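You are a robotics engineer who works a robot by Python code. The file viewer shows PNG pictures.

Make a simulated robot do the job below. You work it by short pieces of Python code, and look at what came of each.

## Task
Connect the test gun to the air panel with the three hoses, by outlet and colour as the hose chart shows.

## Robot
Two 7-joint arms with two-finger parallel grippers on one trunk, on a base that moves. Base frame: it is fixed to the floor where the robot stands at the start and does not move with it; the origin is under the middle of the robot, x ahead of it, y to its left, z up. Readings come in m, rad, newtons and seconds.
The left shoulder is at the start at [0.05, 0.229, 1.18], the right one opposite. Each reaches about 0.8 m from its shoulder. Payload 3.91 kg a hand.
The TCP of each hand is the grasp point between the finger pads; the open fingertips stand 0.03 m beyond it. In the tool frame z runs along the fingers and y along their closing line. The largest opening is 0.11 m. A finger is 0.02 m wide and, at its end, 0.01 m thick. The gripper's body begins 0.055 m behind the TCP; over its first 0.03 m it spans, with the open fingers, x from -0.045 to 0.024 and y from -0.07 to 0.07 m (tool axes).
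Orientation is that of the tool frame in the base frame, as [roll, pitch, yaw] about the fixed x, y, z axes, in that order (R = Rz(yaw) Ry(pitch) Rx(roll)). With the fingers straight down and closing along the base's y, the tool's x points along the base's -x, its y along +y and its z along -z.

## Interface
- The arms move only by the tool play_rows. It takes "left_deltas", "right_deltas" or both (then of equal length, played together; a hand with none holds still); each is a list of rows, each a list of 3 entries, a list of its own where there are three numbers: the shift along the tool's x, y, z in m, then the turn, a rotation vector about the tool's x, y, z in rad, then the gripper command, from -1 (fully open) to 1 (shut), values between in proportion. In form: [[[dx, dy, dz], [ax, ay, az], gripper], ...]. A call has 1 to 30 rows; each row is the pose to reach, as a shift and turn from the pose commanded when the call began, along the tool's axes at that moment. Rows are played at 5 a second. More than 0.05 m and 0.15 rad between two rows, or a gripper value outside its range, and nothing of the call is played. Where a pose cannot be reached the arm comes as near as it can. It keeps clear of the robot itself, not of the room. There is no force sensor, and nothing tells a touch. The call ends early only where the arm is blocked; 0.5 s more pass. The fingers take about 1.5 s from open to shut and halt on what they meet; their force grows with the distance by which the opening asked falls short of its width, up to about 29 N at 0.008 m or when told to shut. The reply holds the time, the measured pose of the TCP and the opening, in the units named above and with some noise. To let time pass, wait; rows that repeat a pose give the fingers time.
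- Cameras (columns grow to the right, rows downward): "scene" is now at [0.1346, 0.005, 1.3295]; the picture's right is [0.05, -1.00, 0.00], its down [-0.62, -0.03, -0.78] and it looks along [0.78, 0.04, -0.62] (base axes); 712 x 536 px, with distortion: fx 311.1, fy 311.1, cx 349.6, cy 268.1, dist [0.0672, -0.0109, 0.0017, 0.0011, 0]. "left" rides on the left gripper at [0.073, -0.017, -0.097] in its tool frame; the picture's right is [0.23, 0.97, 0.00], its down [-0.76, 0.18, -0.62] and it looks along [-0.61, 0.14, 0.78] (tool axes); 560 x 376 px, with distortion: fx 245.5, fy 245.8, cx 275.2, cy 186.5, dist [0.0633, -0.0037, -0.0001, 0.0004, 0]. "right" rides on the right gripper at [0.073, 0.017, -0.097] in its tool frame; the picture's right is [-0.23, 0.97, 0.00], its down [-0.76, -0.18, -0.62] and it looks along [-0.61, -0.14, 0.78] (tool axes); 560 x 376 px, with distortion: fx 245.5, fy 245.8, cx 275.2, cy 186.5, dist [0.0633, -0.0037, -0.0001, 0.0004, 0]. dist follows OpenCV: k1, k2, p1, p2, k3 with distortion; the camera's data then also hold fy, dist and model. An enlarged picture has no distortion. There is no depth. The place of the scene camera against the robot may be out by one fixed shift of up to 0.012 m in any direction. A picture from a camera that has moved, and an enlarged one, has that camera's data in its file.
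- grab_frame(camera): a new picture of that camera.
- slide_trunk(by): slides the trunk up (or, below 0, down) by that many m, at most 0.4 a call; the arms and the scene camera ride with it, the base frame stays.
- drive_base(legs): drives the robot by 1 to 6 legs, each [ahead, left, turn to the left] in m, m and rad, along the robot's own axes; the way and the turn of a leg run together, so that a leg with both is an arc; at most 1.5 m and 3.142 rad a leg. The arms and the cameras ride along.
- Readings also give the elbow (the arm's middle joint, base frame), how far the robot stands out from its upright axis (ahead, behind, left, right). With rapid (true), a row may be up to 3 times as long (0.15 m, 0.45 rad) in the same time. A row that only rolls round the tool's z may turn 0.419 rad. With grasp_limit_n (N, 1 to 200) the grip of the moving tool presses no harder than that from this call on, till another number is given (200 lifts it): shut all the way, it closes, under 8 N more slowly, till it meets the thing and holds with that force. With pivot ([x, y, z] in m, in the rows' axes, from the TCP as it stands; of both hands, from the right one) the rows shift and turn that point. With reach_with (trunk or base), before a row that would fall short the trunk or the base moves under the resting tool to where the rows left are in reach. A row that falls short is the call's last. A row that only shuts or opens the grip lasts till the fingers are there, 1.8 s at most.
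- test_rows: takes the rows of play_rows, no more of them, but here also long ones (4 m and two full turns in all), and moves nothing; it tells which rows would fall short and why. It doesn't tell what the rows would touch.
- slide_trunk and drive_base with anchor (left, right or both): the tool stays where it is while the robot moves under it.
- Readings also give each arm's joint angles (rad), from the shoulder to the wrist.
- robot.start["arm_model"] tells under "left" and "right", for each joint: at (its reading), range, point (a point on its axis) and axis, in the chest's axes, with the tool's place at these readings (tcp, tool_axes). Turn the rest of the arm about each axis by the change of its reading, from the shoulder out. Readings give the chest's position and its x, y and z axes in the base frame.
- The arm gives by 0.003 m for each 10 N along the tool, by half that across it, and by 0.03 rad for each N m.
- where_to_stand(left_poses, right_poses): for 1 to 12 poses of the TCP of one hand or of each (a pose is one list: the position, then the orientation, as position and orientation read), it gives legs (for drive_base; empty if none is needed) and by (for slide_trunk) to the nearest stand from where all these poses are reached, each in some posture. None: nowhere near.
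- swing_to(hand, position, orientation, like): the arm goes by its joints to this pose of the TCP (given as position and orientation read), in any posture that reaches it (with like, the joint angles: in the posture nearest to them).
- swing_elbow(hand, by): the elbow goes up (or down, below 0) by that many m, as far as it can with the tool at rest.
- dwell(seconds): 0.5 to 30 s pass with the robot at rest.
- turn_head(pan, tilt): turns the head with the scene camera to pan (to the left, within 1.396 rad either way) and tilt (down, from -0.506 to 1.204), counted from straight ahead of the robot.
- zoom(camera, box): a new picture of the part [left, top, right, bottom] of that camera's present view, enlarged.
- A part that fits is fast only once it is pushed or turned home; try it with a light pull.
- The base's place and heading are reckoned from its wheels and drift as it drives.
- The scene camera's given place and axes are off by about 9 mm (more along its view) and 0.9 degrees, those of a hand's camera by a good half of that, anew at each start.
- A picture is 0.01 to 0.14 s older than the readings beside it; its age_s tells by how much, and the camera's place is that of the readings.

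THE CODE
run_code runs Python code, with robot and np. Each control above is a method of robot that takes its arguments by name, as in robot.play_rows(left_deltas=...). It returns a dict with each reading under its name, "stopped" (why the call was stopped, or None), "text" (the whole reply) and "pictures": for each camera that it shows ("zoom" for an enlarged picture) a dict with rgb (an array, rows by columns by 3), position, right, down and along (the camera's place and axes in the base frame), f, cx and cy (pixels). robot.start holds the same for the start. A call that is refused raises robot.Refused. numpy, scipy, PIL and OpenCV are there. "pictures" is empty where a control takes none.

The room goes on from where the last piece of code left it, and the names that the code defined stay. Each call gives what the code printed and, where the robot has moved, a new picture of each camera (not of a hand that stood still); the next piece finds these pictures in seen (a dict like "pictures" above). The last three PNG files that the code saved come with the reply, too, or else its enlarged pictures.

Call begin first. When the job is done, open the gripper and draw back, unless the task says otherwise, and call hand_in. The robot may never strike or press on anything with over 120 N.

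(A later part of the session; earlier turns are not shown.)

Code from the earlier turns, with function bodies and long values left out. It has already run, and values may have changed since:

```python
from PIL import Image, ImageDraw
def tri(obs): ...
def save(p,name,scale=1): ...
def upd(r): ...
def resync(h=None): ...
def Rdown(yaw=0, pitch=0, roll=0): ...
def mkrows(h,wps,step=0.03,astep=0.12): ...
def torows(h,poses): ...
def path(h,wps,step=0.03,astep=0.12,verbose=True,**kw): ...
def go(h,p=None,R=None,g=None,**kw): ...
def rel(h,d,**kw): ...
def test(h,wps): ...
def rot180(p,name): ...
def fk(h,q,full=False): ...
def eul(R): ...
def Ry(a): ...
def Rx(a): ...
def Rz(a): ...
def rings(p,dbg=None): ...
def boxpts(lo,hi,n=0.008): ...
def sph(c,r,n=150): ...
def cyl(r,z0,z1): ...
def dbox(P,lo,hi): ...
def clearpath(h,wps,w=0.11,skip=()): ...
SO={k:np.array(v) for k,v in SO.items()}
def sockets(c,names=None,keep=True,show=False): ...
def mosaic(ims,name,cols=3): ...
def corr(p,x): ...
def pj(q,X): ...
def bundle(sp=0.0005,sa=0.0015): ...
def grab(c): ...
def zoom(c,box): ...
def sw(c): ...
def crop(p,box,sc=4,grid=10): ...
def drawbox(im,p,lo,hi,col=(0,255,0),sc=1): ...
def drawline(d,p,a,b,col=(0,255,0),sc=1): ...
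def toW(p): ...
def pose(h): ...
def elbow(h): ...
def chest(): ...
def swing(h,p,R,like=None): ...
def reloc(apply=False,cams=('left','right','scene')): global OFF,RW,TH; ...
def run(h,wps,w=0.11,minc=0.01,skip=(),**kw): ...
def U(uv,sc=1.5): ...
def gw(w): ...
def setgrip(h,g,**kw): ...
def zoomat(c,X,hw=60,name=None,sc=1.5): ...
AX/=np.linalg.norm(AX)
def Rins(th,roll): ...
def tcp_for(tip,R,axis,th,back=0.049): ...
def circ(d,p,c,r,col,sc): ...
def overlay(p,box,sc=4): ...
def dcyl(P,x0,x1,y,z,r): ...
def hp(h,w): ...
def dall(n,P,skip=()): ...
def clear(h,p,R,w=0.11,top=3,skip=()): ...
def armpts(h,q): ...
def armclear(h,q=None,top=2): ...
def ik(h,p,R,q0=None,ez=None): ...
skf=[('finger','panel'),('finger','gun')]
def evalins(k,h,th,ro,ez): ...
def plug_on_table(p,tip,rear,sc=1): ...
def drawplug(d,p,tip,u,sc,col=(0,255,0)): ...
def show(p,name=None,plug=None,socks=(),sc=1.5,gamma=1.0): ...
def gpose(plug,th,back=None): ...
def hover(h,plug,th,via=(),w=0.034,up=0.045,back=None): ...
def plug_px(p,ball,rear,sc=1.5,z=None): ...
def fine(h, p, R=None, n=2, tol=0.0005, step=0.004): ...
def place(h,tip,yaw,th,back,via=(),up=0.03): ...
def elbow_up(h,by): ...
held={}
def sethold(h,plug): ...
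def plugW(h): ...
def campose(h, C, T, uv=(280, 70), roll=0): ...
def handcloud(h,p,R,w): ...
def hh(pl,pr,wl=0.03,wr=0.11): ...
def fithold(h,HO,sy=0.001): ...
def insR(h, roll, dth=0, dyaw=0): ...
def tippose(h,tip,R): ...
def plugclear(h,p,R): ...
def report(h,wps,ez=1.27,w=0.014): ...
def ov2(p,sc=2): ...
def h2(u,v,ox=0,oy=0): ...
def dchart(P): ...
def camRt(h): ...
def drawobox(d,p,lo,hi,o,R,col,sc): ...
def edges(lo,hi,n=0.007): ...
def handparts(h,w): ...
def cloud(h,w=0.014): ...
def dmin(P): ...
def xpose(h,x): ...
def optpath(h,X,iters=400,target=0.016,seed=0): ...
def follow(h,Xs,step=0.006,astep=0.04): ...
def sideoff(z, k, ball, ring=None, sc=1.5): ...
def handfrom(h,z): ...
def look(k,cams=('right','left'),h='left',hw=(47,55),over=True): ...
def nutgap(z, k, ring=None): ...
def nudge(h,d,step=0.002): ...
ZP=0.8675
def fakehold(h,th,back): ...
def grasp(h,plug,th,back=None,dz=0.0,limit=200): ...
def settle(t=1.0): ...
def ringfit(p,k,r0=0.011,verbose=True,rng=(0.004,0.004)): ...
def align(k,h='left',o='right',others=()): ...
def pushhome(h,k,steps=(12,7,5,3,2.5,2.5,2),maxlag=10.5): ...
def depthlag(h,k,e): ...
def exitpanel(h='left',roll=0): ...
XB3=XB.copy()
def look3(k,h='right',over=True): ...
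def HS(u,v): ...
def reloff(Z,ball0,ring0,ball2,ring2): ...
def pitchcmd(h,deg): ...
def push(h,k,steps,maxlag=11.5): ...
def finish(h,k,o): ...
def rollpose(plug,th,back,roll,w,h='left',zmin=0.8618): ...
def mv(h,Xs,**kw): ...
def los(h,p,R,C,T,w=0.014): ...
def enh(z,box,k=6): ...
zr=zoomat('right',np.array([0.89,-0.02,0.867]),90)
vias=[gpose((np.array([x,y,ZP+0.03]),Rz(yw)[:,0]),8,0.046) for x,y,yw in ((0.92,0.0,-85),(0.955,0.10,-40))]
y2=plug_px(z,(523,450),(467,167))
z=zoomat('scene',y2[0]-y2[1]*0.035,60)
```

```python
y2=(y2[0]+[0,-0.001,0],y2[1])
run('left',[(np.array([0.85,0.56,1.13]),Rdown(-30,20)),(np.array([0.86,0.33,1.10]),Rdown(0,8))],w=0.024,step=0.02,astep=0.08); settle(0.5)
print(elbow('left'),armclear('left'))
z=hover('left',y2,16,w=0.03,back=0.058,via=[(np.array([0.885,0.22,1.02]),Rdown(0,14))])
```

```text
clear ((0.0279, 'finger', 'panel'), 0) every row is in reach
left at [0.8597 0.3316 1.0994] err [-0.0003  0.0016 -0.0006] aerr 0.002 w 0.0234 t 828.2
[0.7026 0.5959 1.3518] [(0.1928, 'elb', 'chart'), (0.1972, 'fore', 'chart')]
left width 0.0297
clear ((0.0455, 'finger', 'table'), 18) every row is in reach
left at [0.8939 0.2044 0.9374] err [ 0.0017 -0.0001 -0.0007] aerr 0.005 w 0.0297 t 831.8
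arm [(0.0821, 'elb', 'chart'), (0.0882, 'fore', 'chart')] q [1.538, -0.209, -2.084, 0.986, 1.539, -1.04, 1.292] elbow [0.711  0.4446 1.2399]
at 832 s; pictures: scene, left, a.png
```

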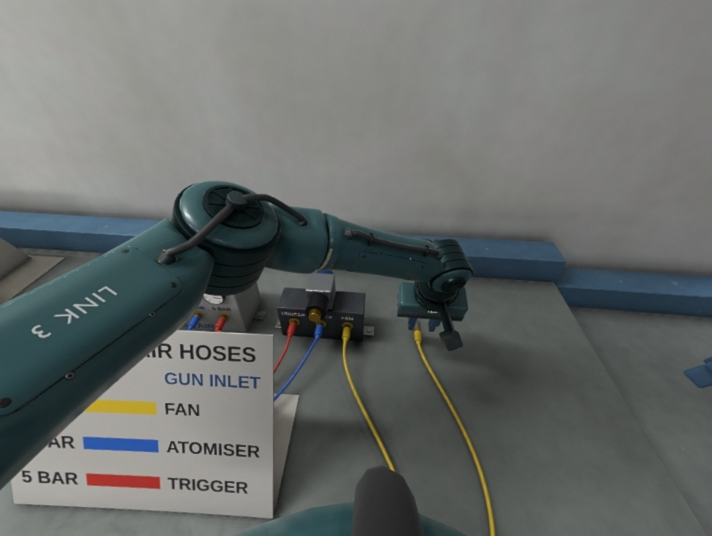

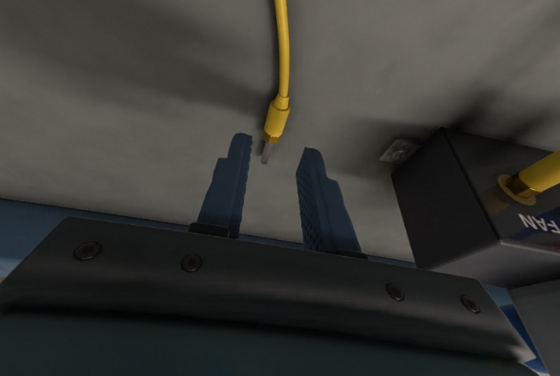

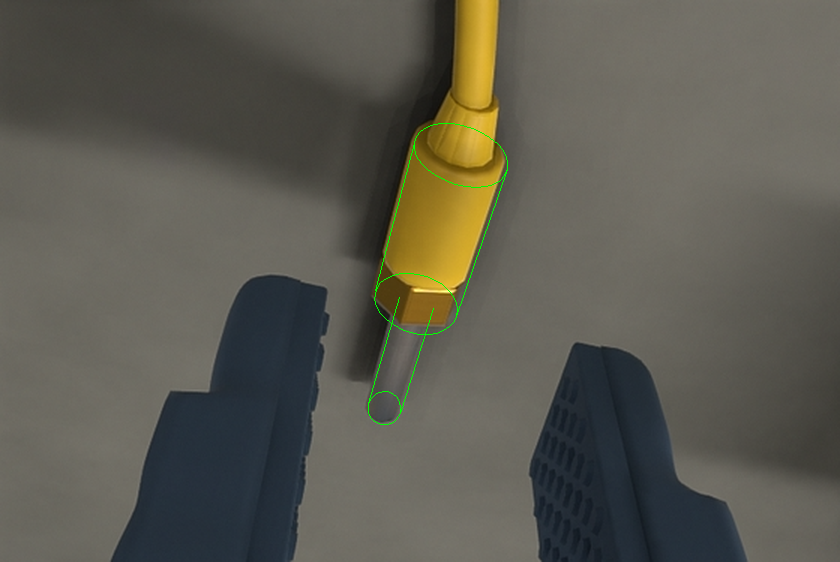

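```python
y2=plug_px(z,(385,406),(458,152))
z=grasp('left',y2,16,0.058,dz=0.0)
ph,Rh=handfrom('left',z); show(z,'b.png',(ph+Rh@held['left'][0],Rh@held['left'][1]),gamma=0.7)
```

```text
tip [0.9571 0.2045 0.8675] len 0.0567 (0.057) yaw 0.5
left at [0.8935 0.2049 0.8918] err [ 0.0018  0.001  -0.0013] aerr 0.002 w 0.0297 t 834.9
tcp [0.8934 0.2048 0.892 ] want [0.8917 0.2039 0.8931] [(0.0433, 'elb', 'chart')]
left width 0.0127
(array([-0.0558, -0.    ,  0.0426]), array([-0.9613,  0.    ,  0.2756]))
at 837 s; pictures: scene, left, a.png, b.png
```

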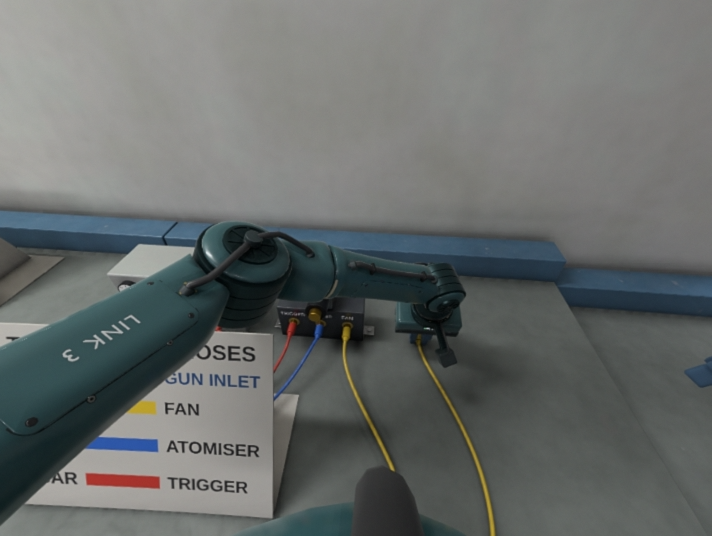

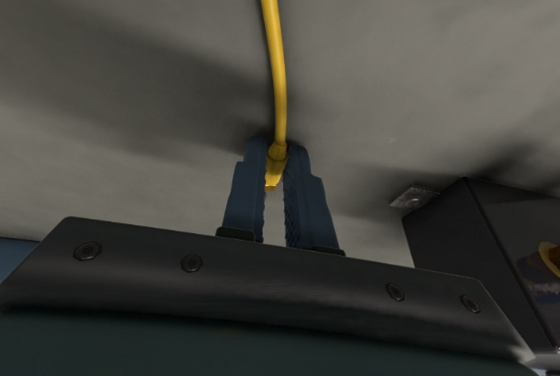

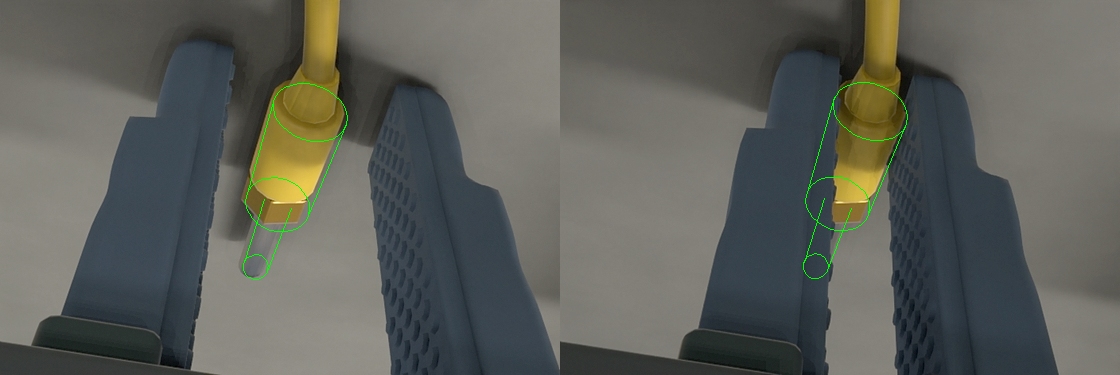

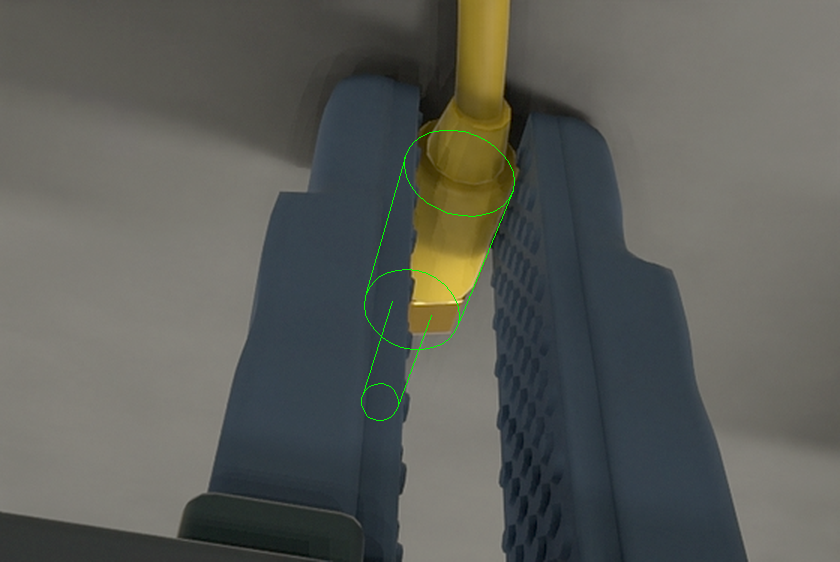

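```python
u=np.array([-0.9613,0,0.2756]); held['left']=(np.array([-0.0558,0,0.0420])-0.0015*u,u)
for roll in (-12,-8,-4,0,4,8,12):
    out=[]
    for dep in (-0.004,0.033):
        p,R=xpose('left',np.r_[SO['B2']+AX*dep,roll,0,0]); q,e,el=ik('left',p,R,ez=1.27)
        out.append((clear('left',p,R,0.014,2,skf),armclear('left',q,1),'e%.1f'%e))
    print(roll,out)
```

```text
-12 [([(0.0045, 'cam', 'chart'), (0.0289, 'ball', 'chart')], [(0.0182, 'fore', 'chart')], 'e0.0'), ([(0.003, 'box', 'panel'), (0.0051, 'box', 'gB1')], [(0.0358, 'fore', 'chart')], 'e0.0')]
-8 [([(0.0022, 'cam', 'chart'), (0.0296, 'ball', 'chart')], [(0.02, 'fore', 'chart')], 'e0.0'), ([(0.003, 'box', 'panel'), (0.0066, 'box', 'gB2')], [(0.0373, 'fore', 'chart')], 'e0.0')]
-4 [([(0.001, 'cam', 'chart'), (0.0299, 'ball', 'chart')], [(0.0187, 'wj', 'chart')], 'e0.0'), ([(0.0031, 'box', 'panel'), (0.0063, 'box', 'gB2')], [(0.0384, 'fore', 'chart')], 'e0.0')]
0 [([(0.0062, 'cam', 'chart'), (0.0298, 'ball', 'chart')], [(0.0158, 'wj', 'chart')], 'e0.0'), ([(0.0031, 'box', 'panel'), (0.0064, 'box', 'gB2')], [(0.039, 'fore', 'chart')], 'e0.0')]
4 [([(0.0128, 'cam', 'chart'), (0.0292, 'ball', 'chart')], [(0.0136, 'wj', 'chart')], 'e0.0'), ([(0.0032, 'box', 'panel'), (0.0063, 'box', 'gB2')], [(0.039, 'fore', 'chart')], 'e0.0')]
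8 [([(0.0189, 'cam', 'chart'), (0.0281, 'ball', 'chart')], [(0.0126, 'wj', 'chart')], 'e0.0'), ([(0.0032, 'box', 'panel'), (0.0066, 'box', 'gB2')], [(0.0385, 'fore', 'chart')], 'e0.0')]
12 [([(0.0214, 'cam', 'chart'), (0.0266, 'ball', 'chart')], [(0.0098, 'wj', 'chart')], 'e0.0'), ([(0.0033, 'box', 'panel'), (0.0056, 'box', 'gB3')], [(0.0377, 'fore', 'chart')], 'e0.0')]
at 837 s; pictures: none, as the robot has not moved
```

```python
XB2=XB3.copy(); XB2[:,:3]+=SO['B2']-SO['B3']; XB2[:,3]=[7,7,7,7,7]; XB2[-1,0]-=0.001
XB2=optpath('left',XB2,iters=250,target=0.018)
report('left',[xpose('left',x) for x in XB2])
s1=mv('left',[[0.955,0.205,0.90,0,0,0],[0.92,0.235,0.97,0,-4,0],[0.86,0.30,1.01,0,-8,0]])
s2=mv('left',[[0.838,0.42,1.03,0,-16,0]],step=0.01)
mosaic([show(s1,sc=1.3),show(s2,sc=1.3)],'a.png',2)
```

```text
[[  0.8508   0.7099   1.0298   7.     -20.       0.    ]
 [  0.8582   0.7164   0.9908   5.1856 -21.3812   0.4162]
 [  0.877    0.7104   0.9276   4.3788 -22.5242   0.2324]
 [  0.8737   0.7132   0.9128   8.5915 -16.3318   1.2966]
 [  0.8842   0.7201   0.9095   7.       0.       0.    ]] [np.float64(0.0291), np.float64(0.0197), np.float64(0.0185), np.float64(0.0133)] 249
[0.799 0.707 1.075] [(0.0679, 'body', 'chart'), (0.0736, 'cam', 'chart')] (0.0451, 'plug', 'panel') [(0.1358, 'fore', 'chart')] e0.0
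[0.808 0.714 1.037] [(0.0441, 'cam', 'chart'), (0.0638, 'finger', 'gB2')] (0.0231, 'plug', 'gB2') [(0.114, 'fore', 'chart')] e0.0
[0.828 0.709 0.975] [(0.0198, 'box', 'panel'), (0.0257, 'cam', 'chart')] (0.0143, 'plug', 'panel') [(0.0822, 'fore', 'chart')] e0.0
[0.82  0.709 0.954] [(0.0185, 'cam', 'chart'), (0.021, 'box', 'gB3')] (0.0177, 'plug', 'panel') [(0.0612, 'fore', 'chart')] e0.0
[0.821 0.717 0.934] [(0.0171, 'cam', 'chart'), (0.0276, 'ball', 'chart')] (0.0073, 'plug', 'panel') [(0.0117, 'wj', 'chart')] e0.0
clear ((0.0474, 'body', 'gun'), 0) every row is in reach
left at [0.8023 0.3008 1.0437] err [0.0019 0.0003 0.0001] aerr 0.003 w 0.0127 t 841.2
[(0.143, 'fore', 'chart')] [1.803, 0.232, -1.929, 1.716, 1.613, -1.222, 1.457]
clear ((0.0483, 'body', 'chart'), 4) every row is in reach
left at [0.7853 0.4209 1.0716] err [0.0017 0.0005 0.    ] aerr 0.004 w 0.0127 t 844.9
[(0.1403, 'wj', 'chart')] [1.881, 0.602, -1.946, 1.895, 1.756, -1.312, 1.22]
at 846 s; pictures: scene, left, a.png
```

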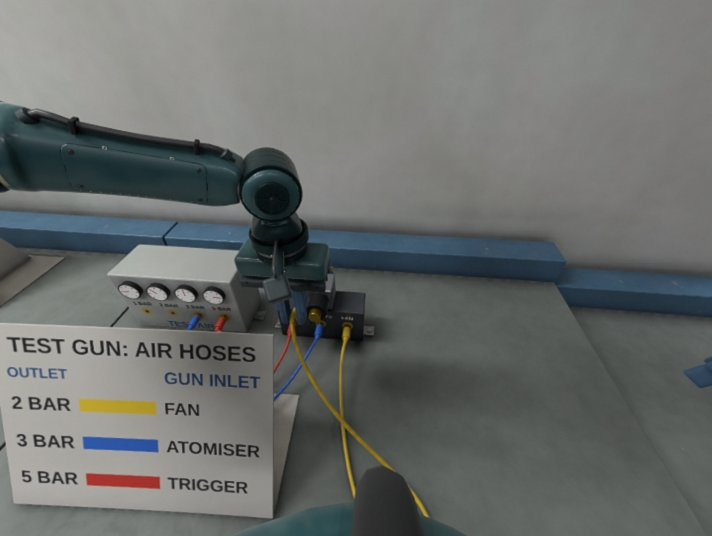

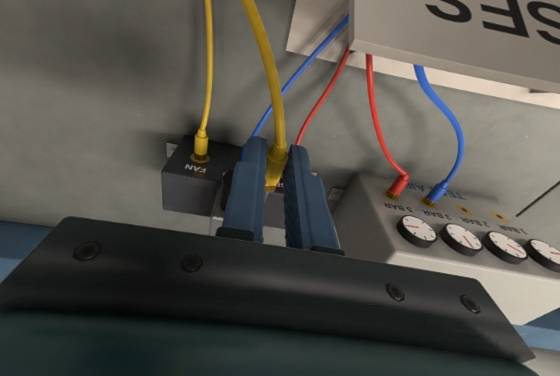

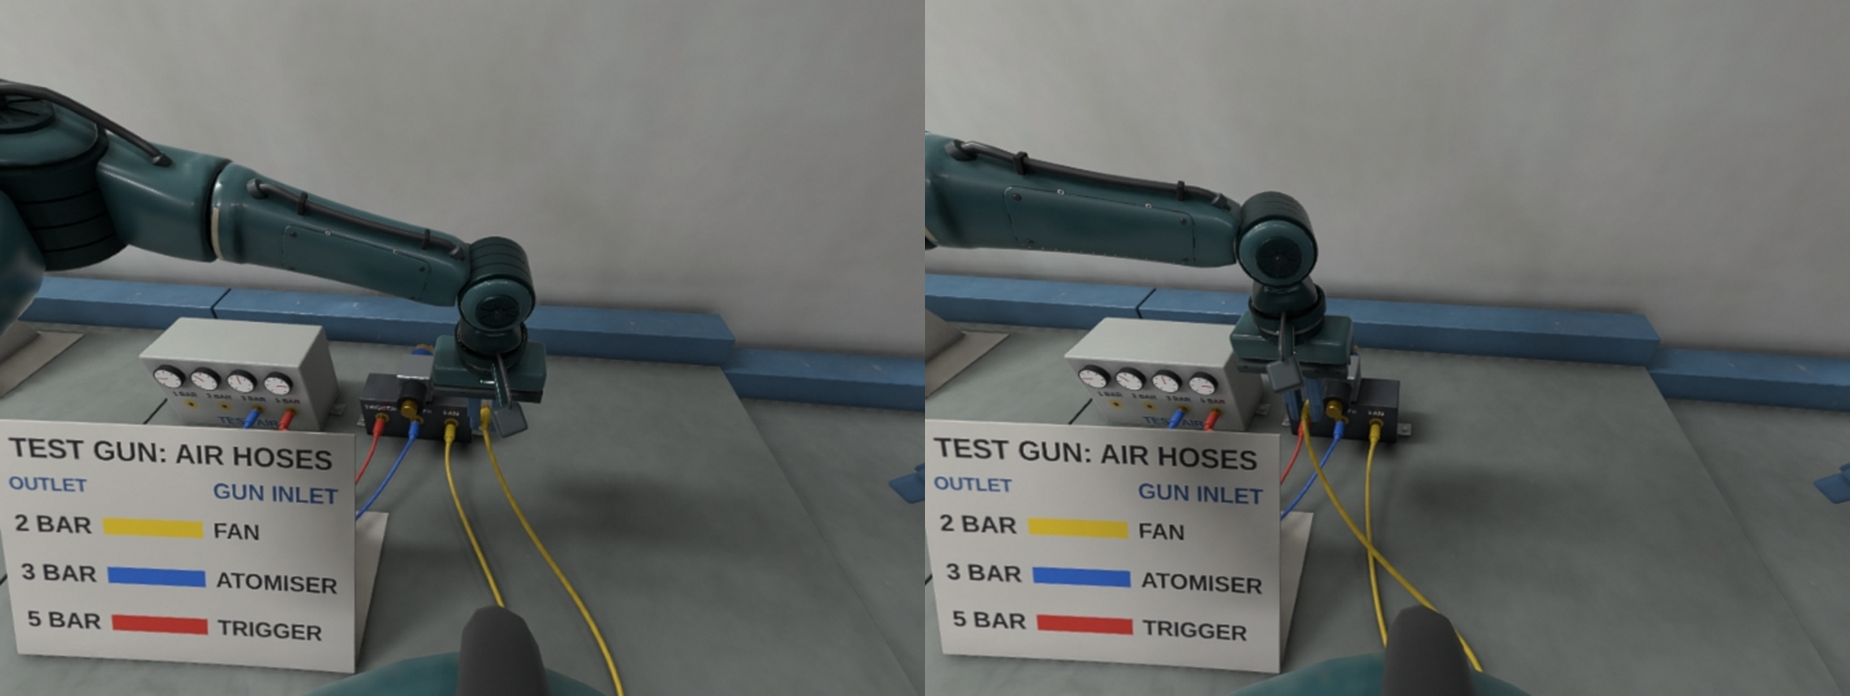

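```python
s1=mv('left',[[0.845,0.52,1.03,0,-20,0]],step=0.008)
s2=mv('left',[[0.85,0.62,1.03,3,-20,0]],step=0.008)
mosaic([show(s1,sc=1.3),show(s2,sc=1.3)],'a.png',2)
```

```text
clear ((0.0538, 'body', 'chart'), 0) every row is in reach
left at [0.7942 0.5219 1.0744] err [ 0.0006  0.0014 -0.0009] aerr 0.005 w 0.0127 t 848.6
[(0.1534, 'wj', 'chart')] [1.89, 0.855, -1.974, 1.861, 1.785, -1.403, 0.939]
clear ((0.0658, 'finger', 'chart'), 0) every row is in reach
left at [0.7987 0.6214 1.0741] err [ 0.      0.0022 -0.0011] aerr 0.005 w 0.0127 t 852.4
[(0.1547, 'fore', 'chart')] [1.922, 1.054, -2.019, 1.808, 1.712, -1.478, 0.686]
at 853 s; pictures: scene, left, a.png
```

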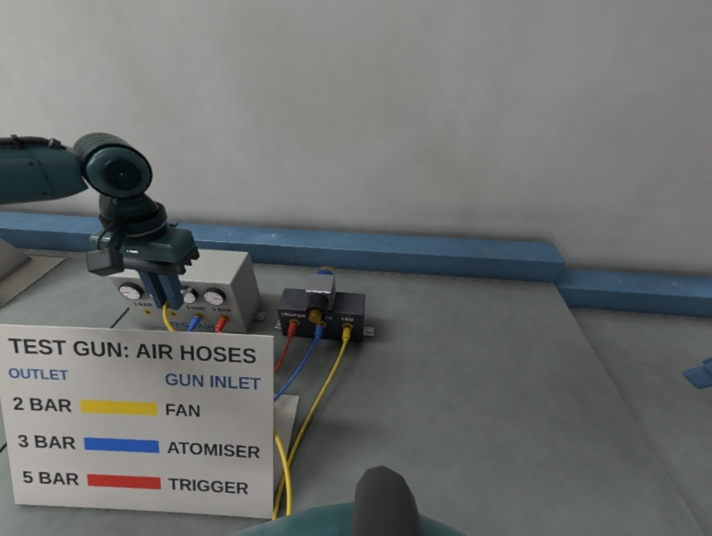

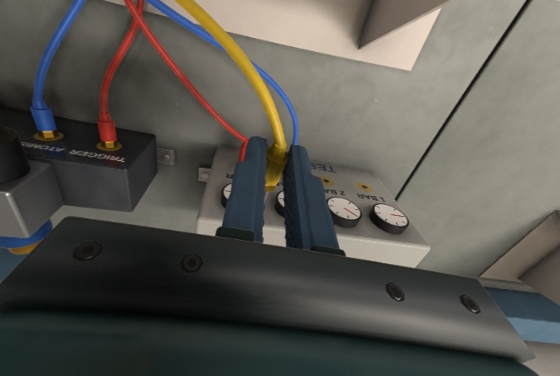

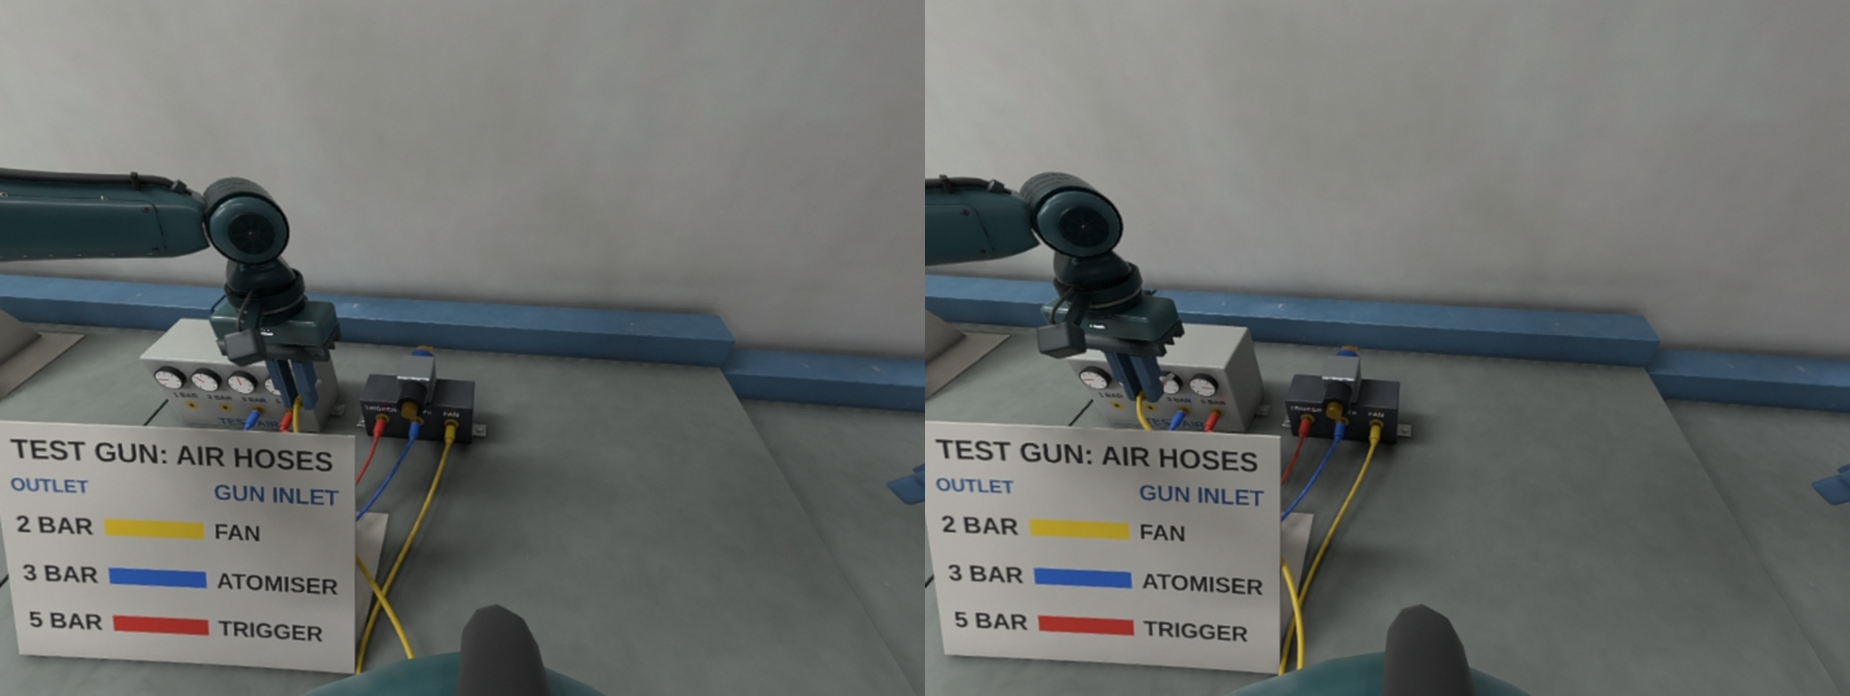

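```python
setgrip('right',gw(0.02))
pO,RO=campose('right',[0.74,0.10,0.99],[0.66,0.43,0.88],uv=(280,60)); print(pO,clear('right',pO,RO,0.02))
run('right',[(np.array([0.75,0.05,1.05]),RO),(pO,RO)],w=0.02,step=0.025,astep=0.1); settle(0.6)
r=grab('right'); Image.fromarray(show(r,sc=2.2,gamma=0.8)).rotate(180).save('a.png')
```

```text
right width 0.0193
[0.7253 0.2206 1.0063] [(0.1106, 'cam', 'table'), (0.1217, 'finger', 'table'), (0.1506, 'body', 'table')]
clear ((0.1106, 'cam', 'table'), 40) every row is in reach
right at [0.7264 0.2206 1.006 ] err [ 0.0011 -0.     -0.0003] aerr 0.002 w 0.0193 t 859.4
at 860 s; pictures: scene, right, a.png
```

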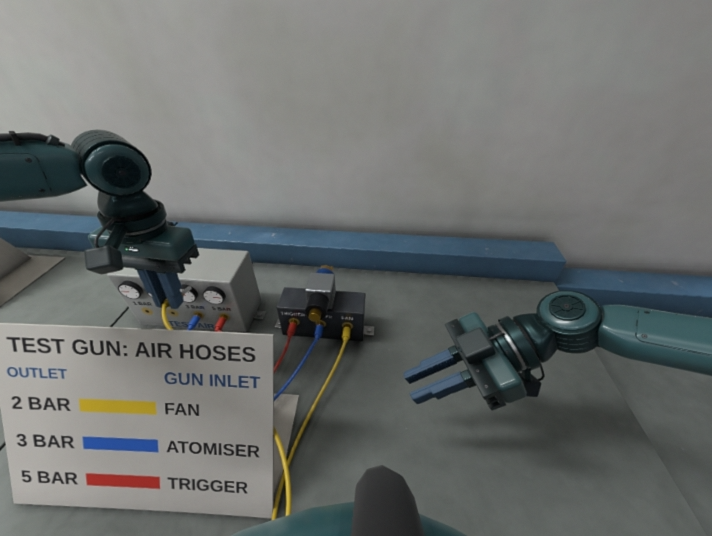

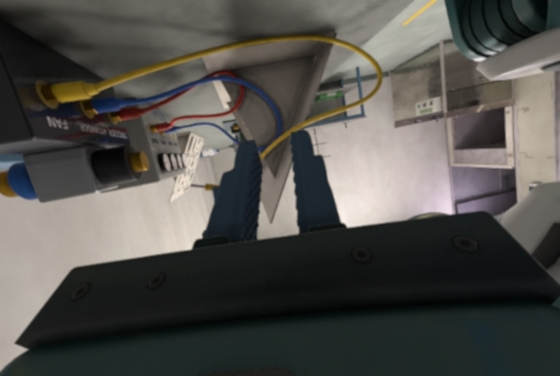

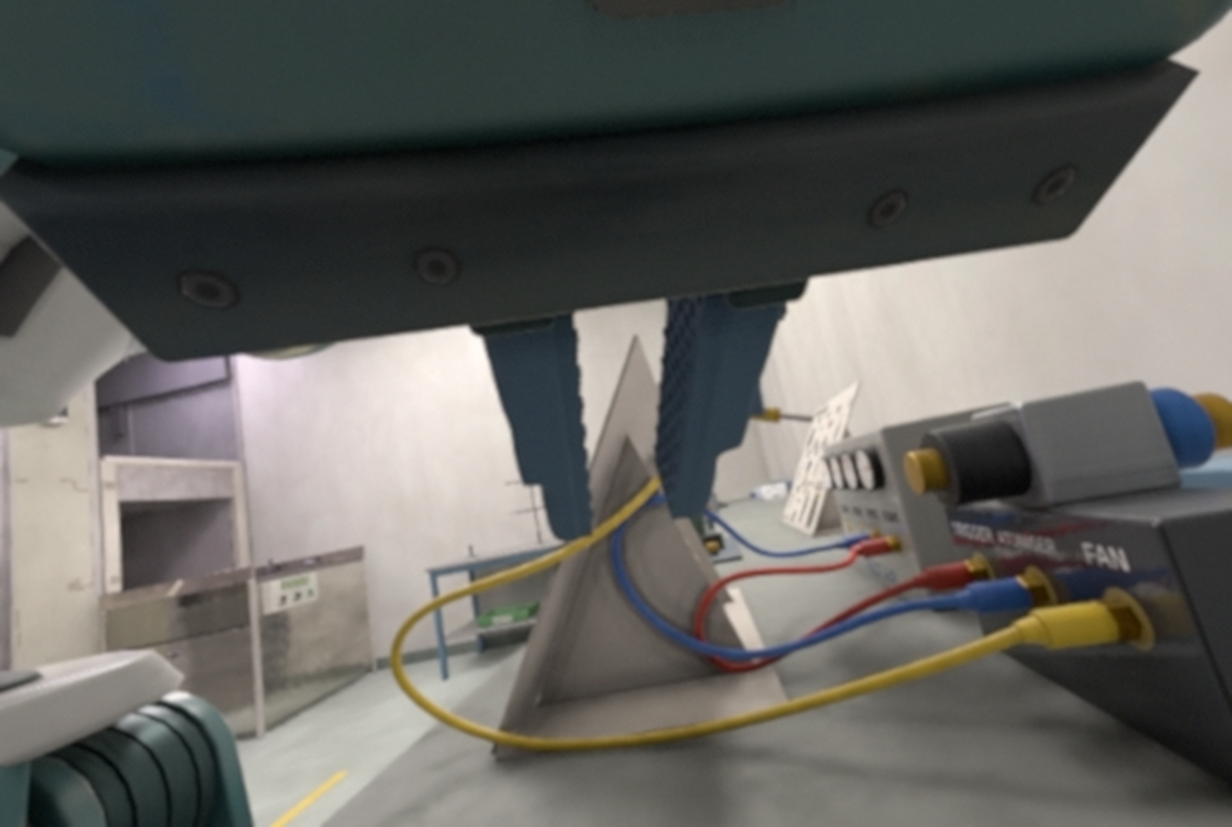

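```python
s1=mv('left',[XB2[0]],step=0.008); r1=grab('right')
follow('left',XB2[1:3]); r2=grab('right')
mosaic([show(r1,sc=1.6,gamma=0.8)[::-1,::-1],show(r2,sc=1.6,gamma=0.8)[::-1,::-1]],'a.png',2)
```

```text
clear ((0.0679, 'body', 'chart'), 7) every row is in reach
left at [0.8002 0.7074 1.0728] err [ 0.0008  0.0001 -0.0022] aerr 0.010 w 0.0127 t 862.8
[(0.1487, 'fore', 'chart')] [1.953, 1.178, -2.053, 1.702, 1.632, -1.543, 0.45]
tip [0.8585 0.7178 0.9904] want [0.8582 0.7164 0.9908] [(0.0431, 'cam', 'chart')] [(0.1235, 'fore', 'chart')] elb [0.5509 0.8017 1.3009]
tip [0.878  0.7119 0.9258] want [0.877  0.7104 0.9276] [(0.0175, 'box', 'panel')] [(0.0837, 'fore', 'chart')] elb [0.5866 0.7809 1.2806]
at 869 s; pictures: scene, left, a.png
```

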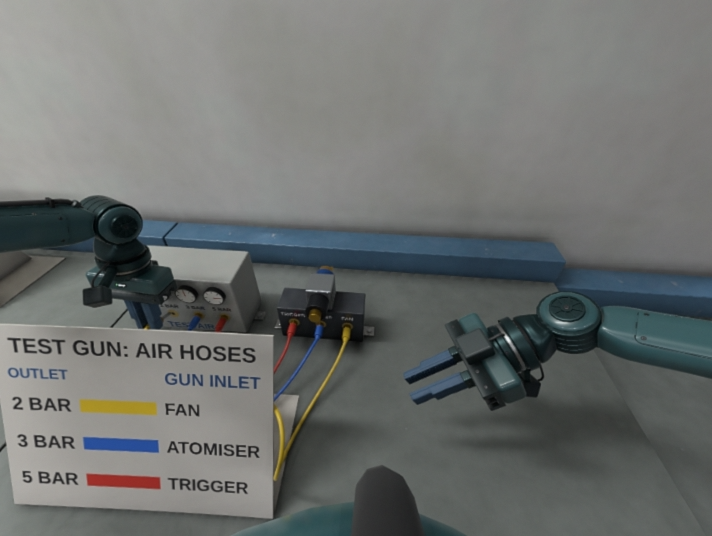

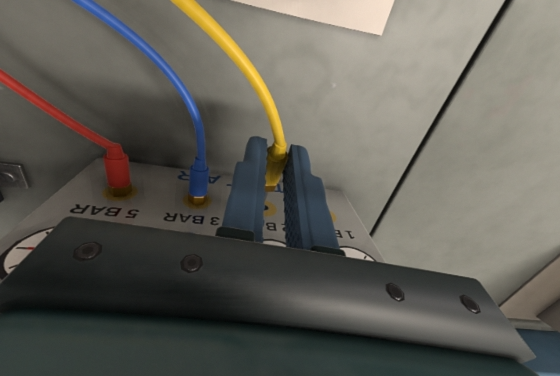

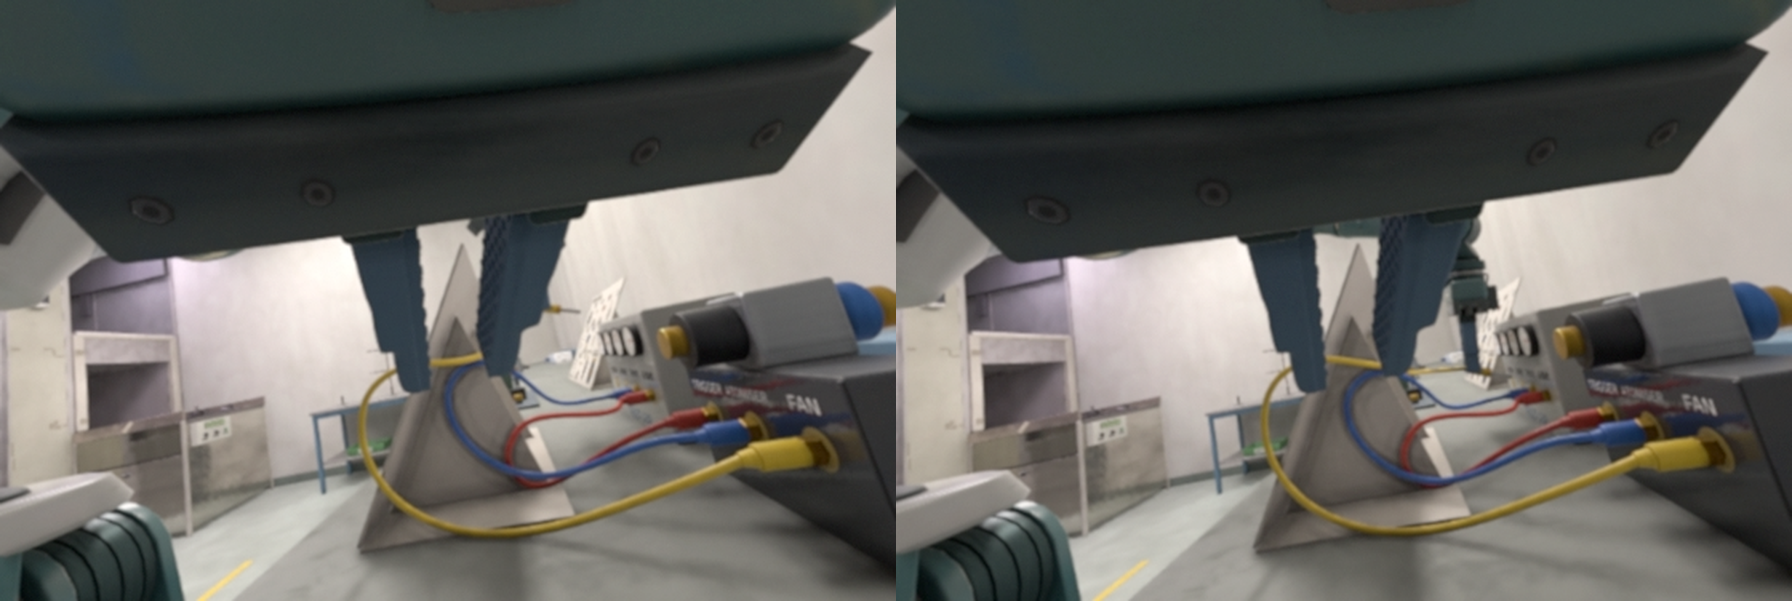

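```python
pO,RO=campose('right',[0.79,0.27,1.04],SO['B2']-AX*0.02,uv=(280,70)); print(clear('right',pO,RO,0.02))
run('right',[(np.array([0.80,0.30,1.06]),RO),(pO,RO)],w=0.02,step=0.02); settle(0.6)
follow('left',[XB2[3],XB2[3]*0.35+XB2[4]*0.65,XB2[4]])
Z,Sr=align('B2',others=('B1',))
```

```text
[(0.0399, 'finger', 'barrel'), (0.0463, 'finger', 'nozzle'), (0.0582, 'finger', 'head')]
clear ((0.0399, 'finger', 'barrel'), 18) every row is in reach
right at [0.8235 0.3859 1.0557] err [-0.0005 -0.0007 -0.0009] aerr 0.008 w 0.0193 t 871.9
tip [0.8737 0.7127 0.9108] want [0.8737 0.7132 0.9128] [(0.0194, 'box', 'gB3')] [(0.062, 'fore', 'chart')] elb [0.5775 0.7898 1.2778]
tip [0.882  0.7186 0.9093] want [0.8806 0.7177 0.9107] [(0.0201, 'cam', 'chart')] [(0.033, 'wj', 'chart')] elb [0.5459 0.8115 1.2601]
tip [0.8859 0.7206 0.9088] want [0.8842 0.7201 0.9095] [(0.0164, 'cam', 'chart')] [(0.0123, 'wj', 'chart')] elb [0.5304 0.8184 1.2589]
tip by picture pose [0.8844 0.7215 0.9087]
B2 apparent offset y,z mm [ 0.23 -0.08] inliers 44 rms 0.06
own camera: tip - socket mm [-4.82  1.2  -0.78]
B2 apparent offset y,z mm [7.66 0.64] inliers 22 rms 0.24
side ring px [364.5612 316.4652]
at 878 s; pictures: scene, right, left, a.png
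```

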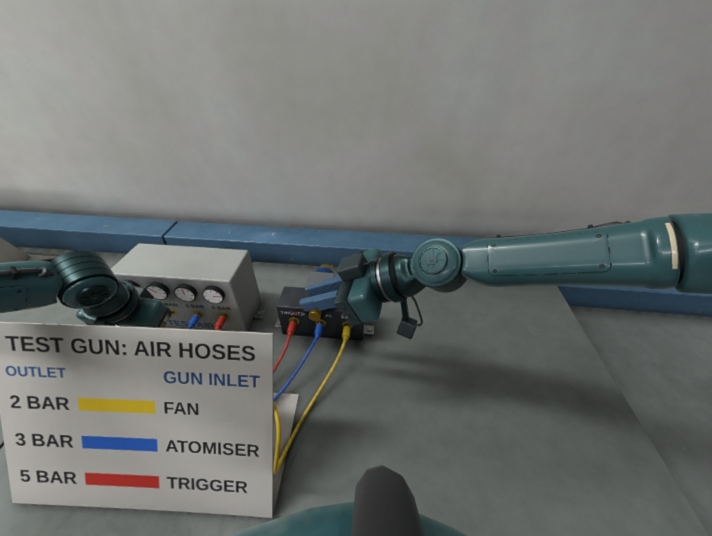

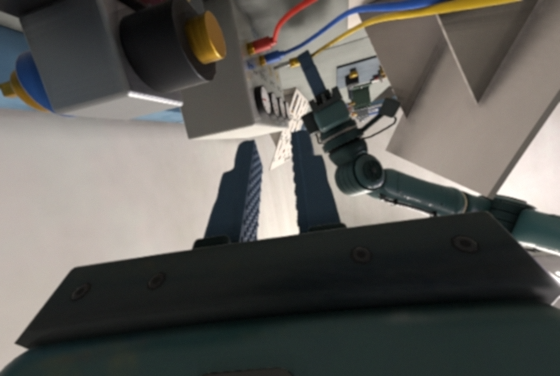

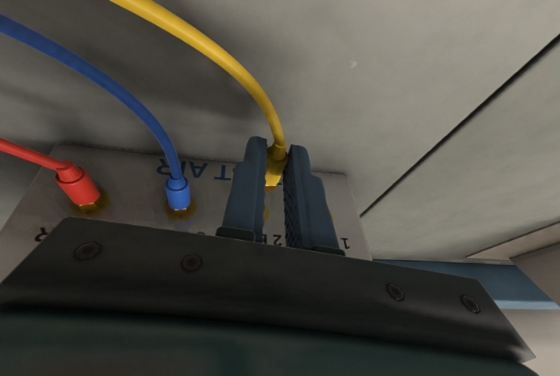

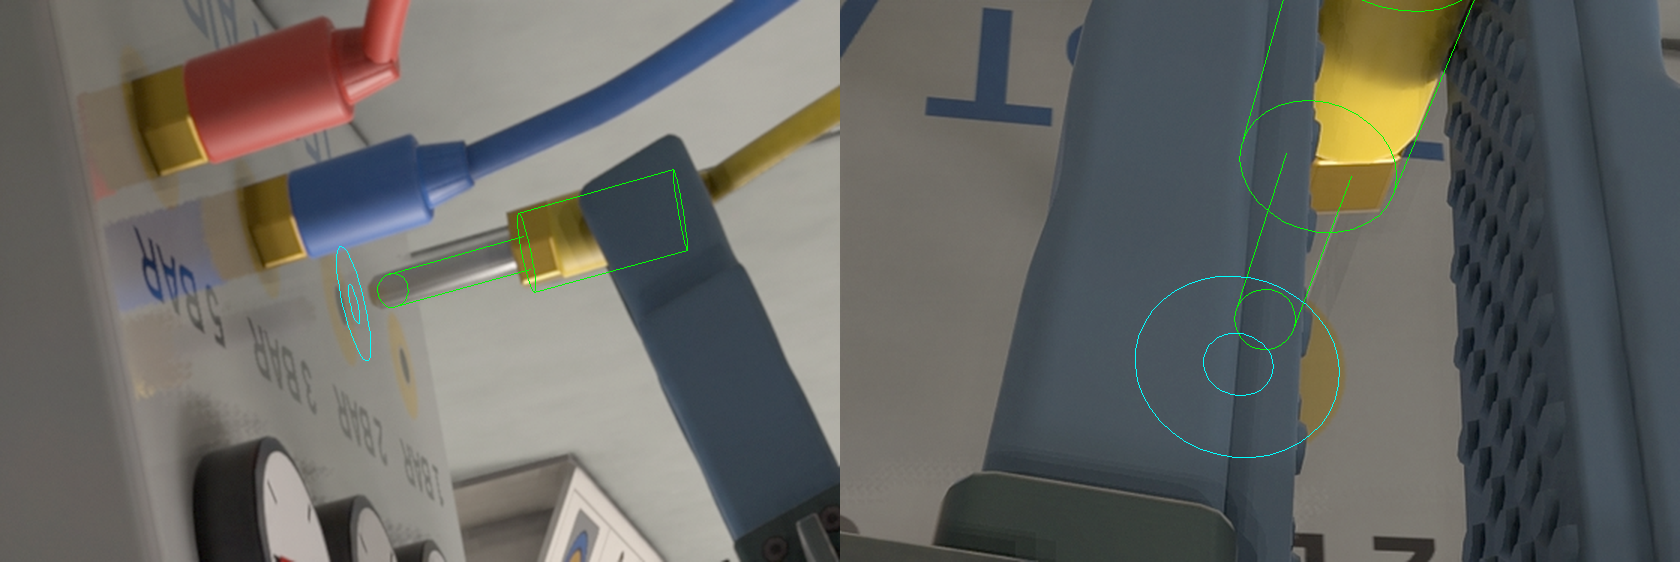

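```python
nudge('left',[2.0,-0.9,0])
Z,Sr=align('B2')
mosaic([enh(Z[0],(190,130,380,260),7)],'b.png',1)
```

```text
tip [0.8869 0.7203 0.9079] dir [ 1.     -0.0107  0.002 ] cmd err [ 0.6  1.3 -1.7] w 0.0127
tip by picture pose [0.8871 0.7195 0.9084]
B2 apparent offset y,z mm [-0.93  0.02] inliers 50 rms 0.08
own camera: tip - socket mm [-2.18  0.37 -1.11]
B2 apparent offset y,z mm [ 7.73 -0.17] inliers 19 rms 0.23
side ring px [363.56 311.79]
at 879 s; pictures: scene, a.png, b.png
```

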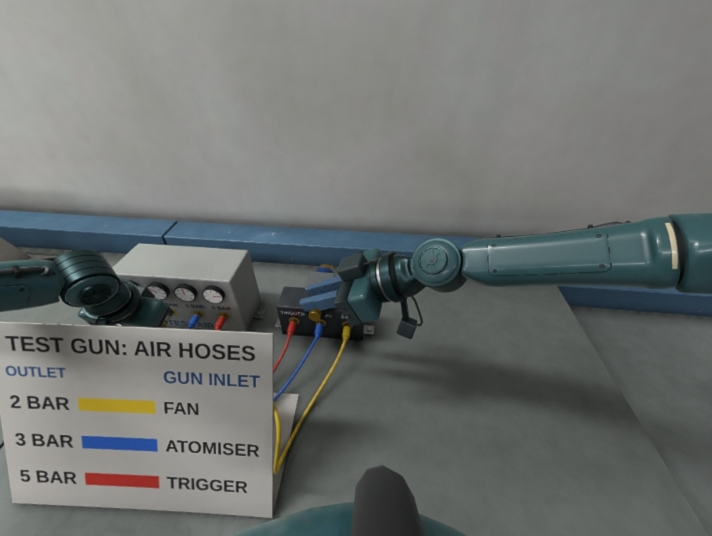

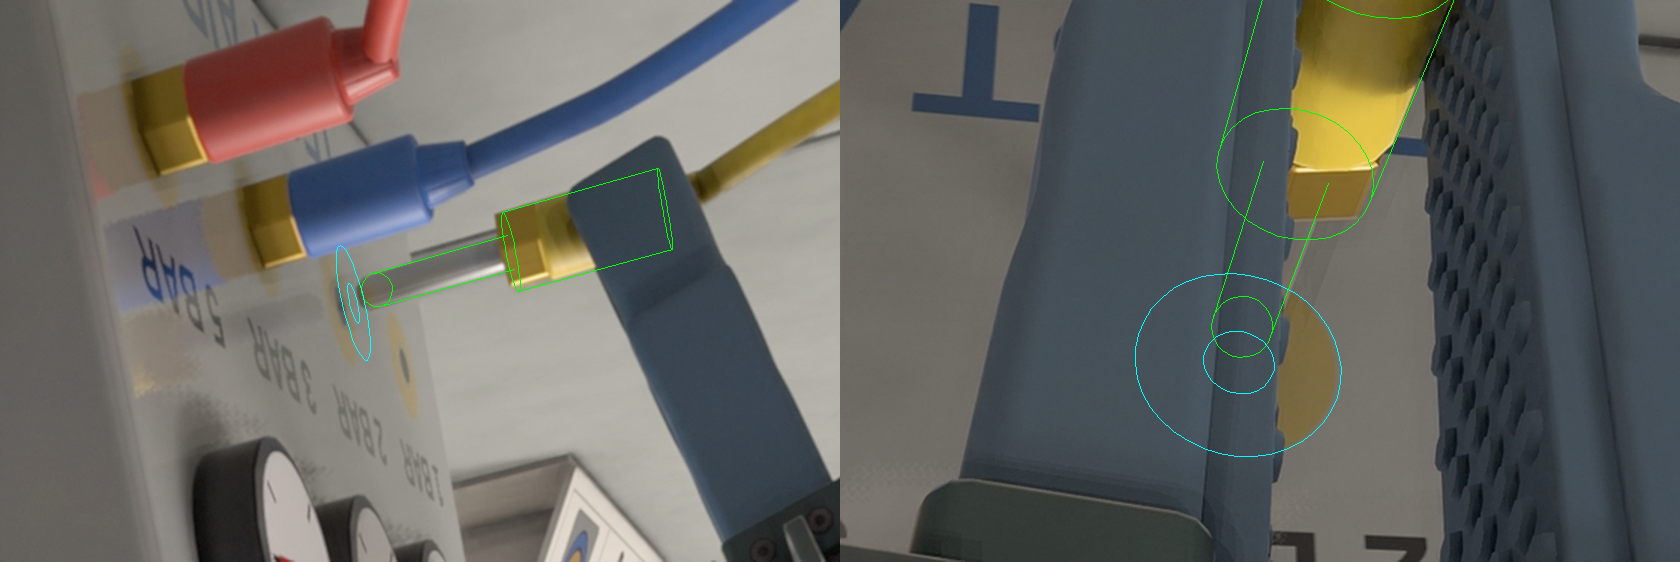

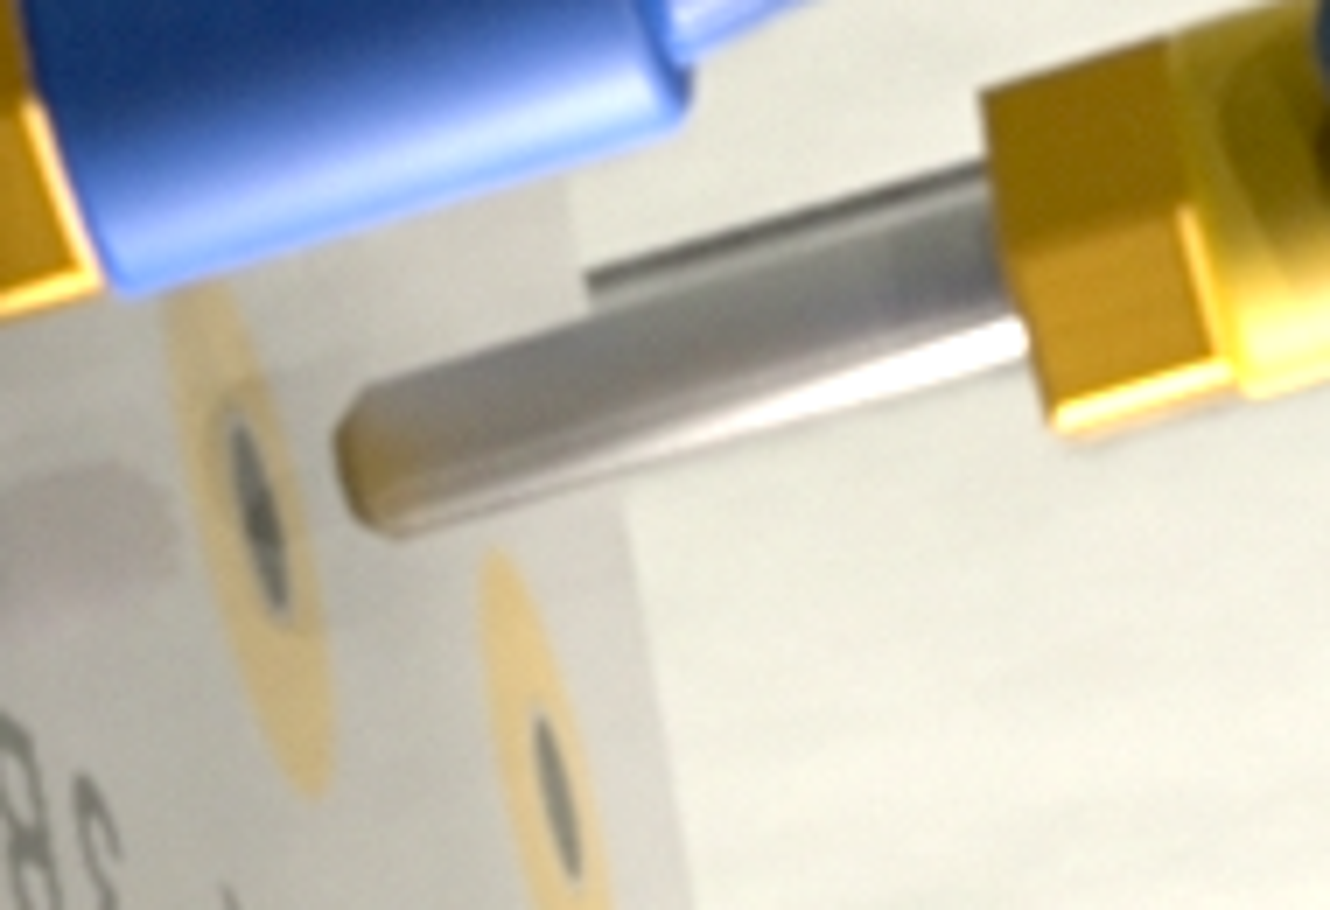

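```python
nudge('left',[1.0,0,0.8])
d,l=push('left','B2',[4,4,4],maxlag=3.5)
Z=look('B2',over=False)
```

```text
tip [0.888  0.7197 0.9095] dir [ 1.     -0.0107  0.002 ] cmd err [ 0.7  0.7 -0.9] w 0.0127
tip [0.8916 0.7192 0.9095] dir [ 1.     -0.0107  0.002 ] cmd err [ 0.3  0.2 -0.9] w 0.0127
   depth 2.4 lag -0.3
tip [0.8957 0.7196 0.9096] dir [ 1.     -0.0107  0.002 ] cmd err [ 0.4  0.7 -0.8] w 0.0127
   depth 6.5 lag -0.4
tip [0.9007 0.7185 0.9101] dir [ 1.     -0.0082 -0.0001] cmd err [ 1.5 -0.5 -0.2] w 0.0127
   depth 11.5 lag -1.5
tip by picture pose [0.8994 0.7195 0.9101]
at 884 s; pictures: scene, left, a.png
```

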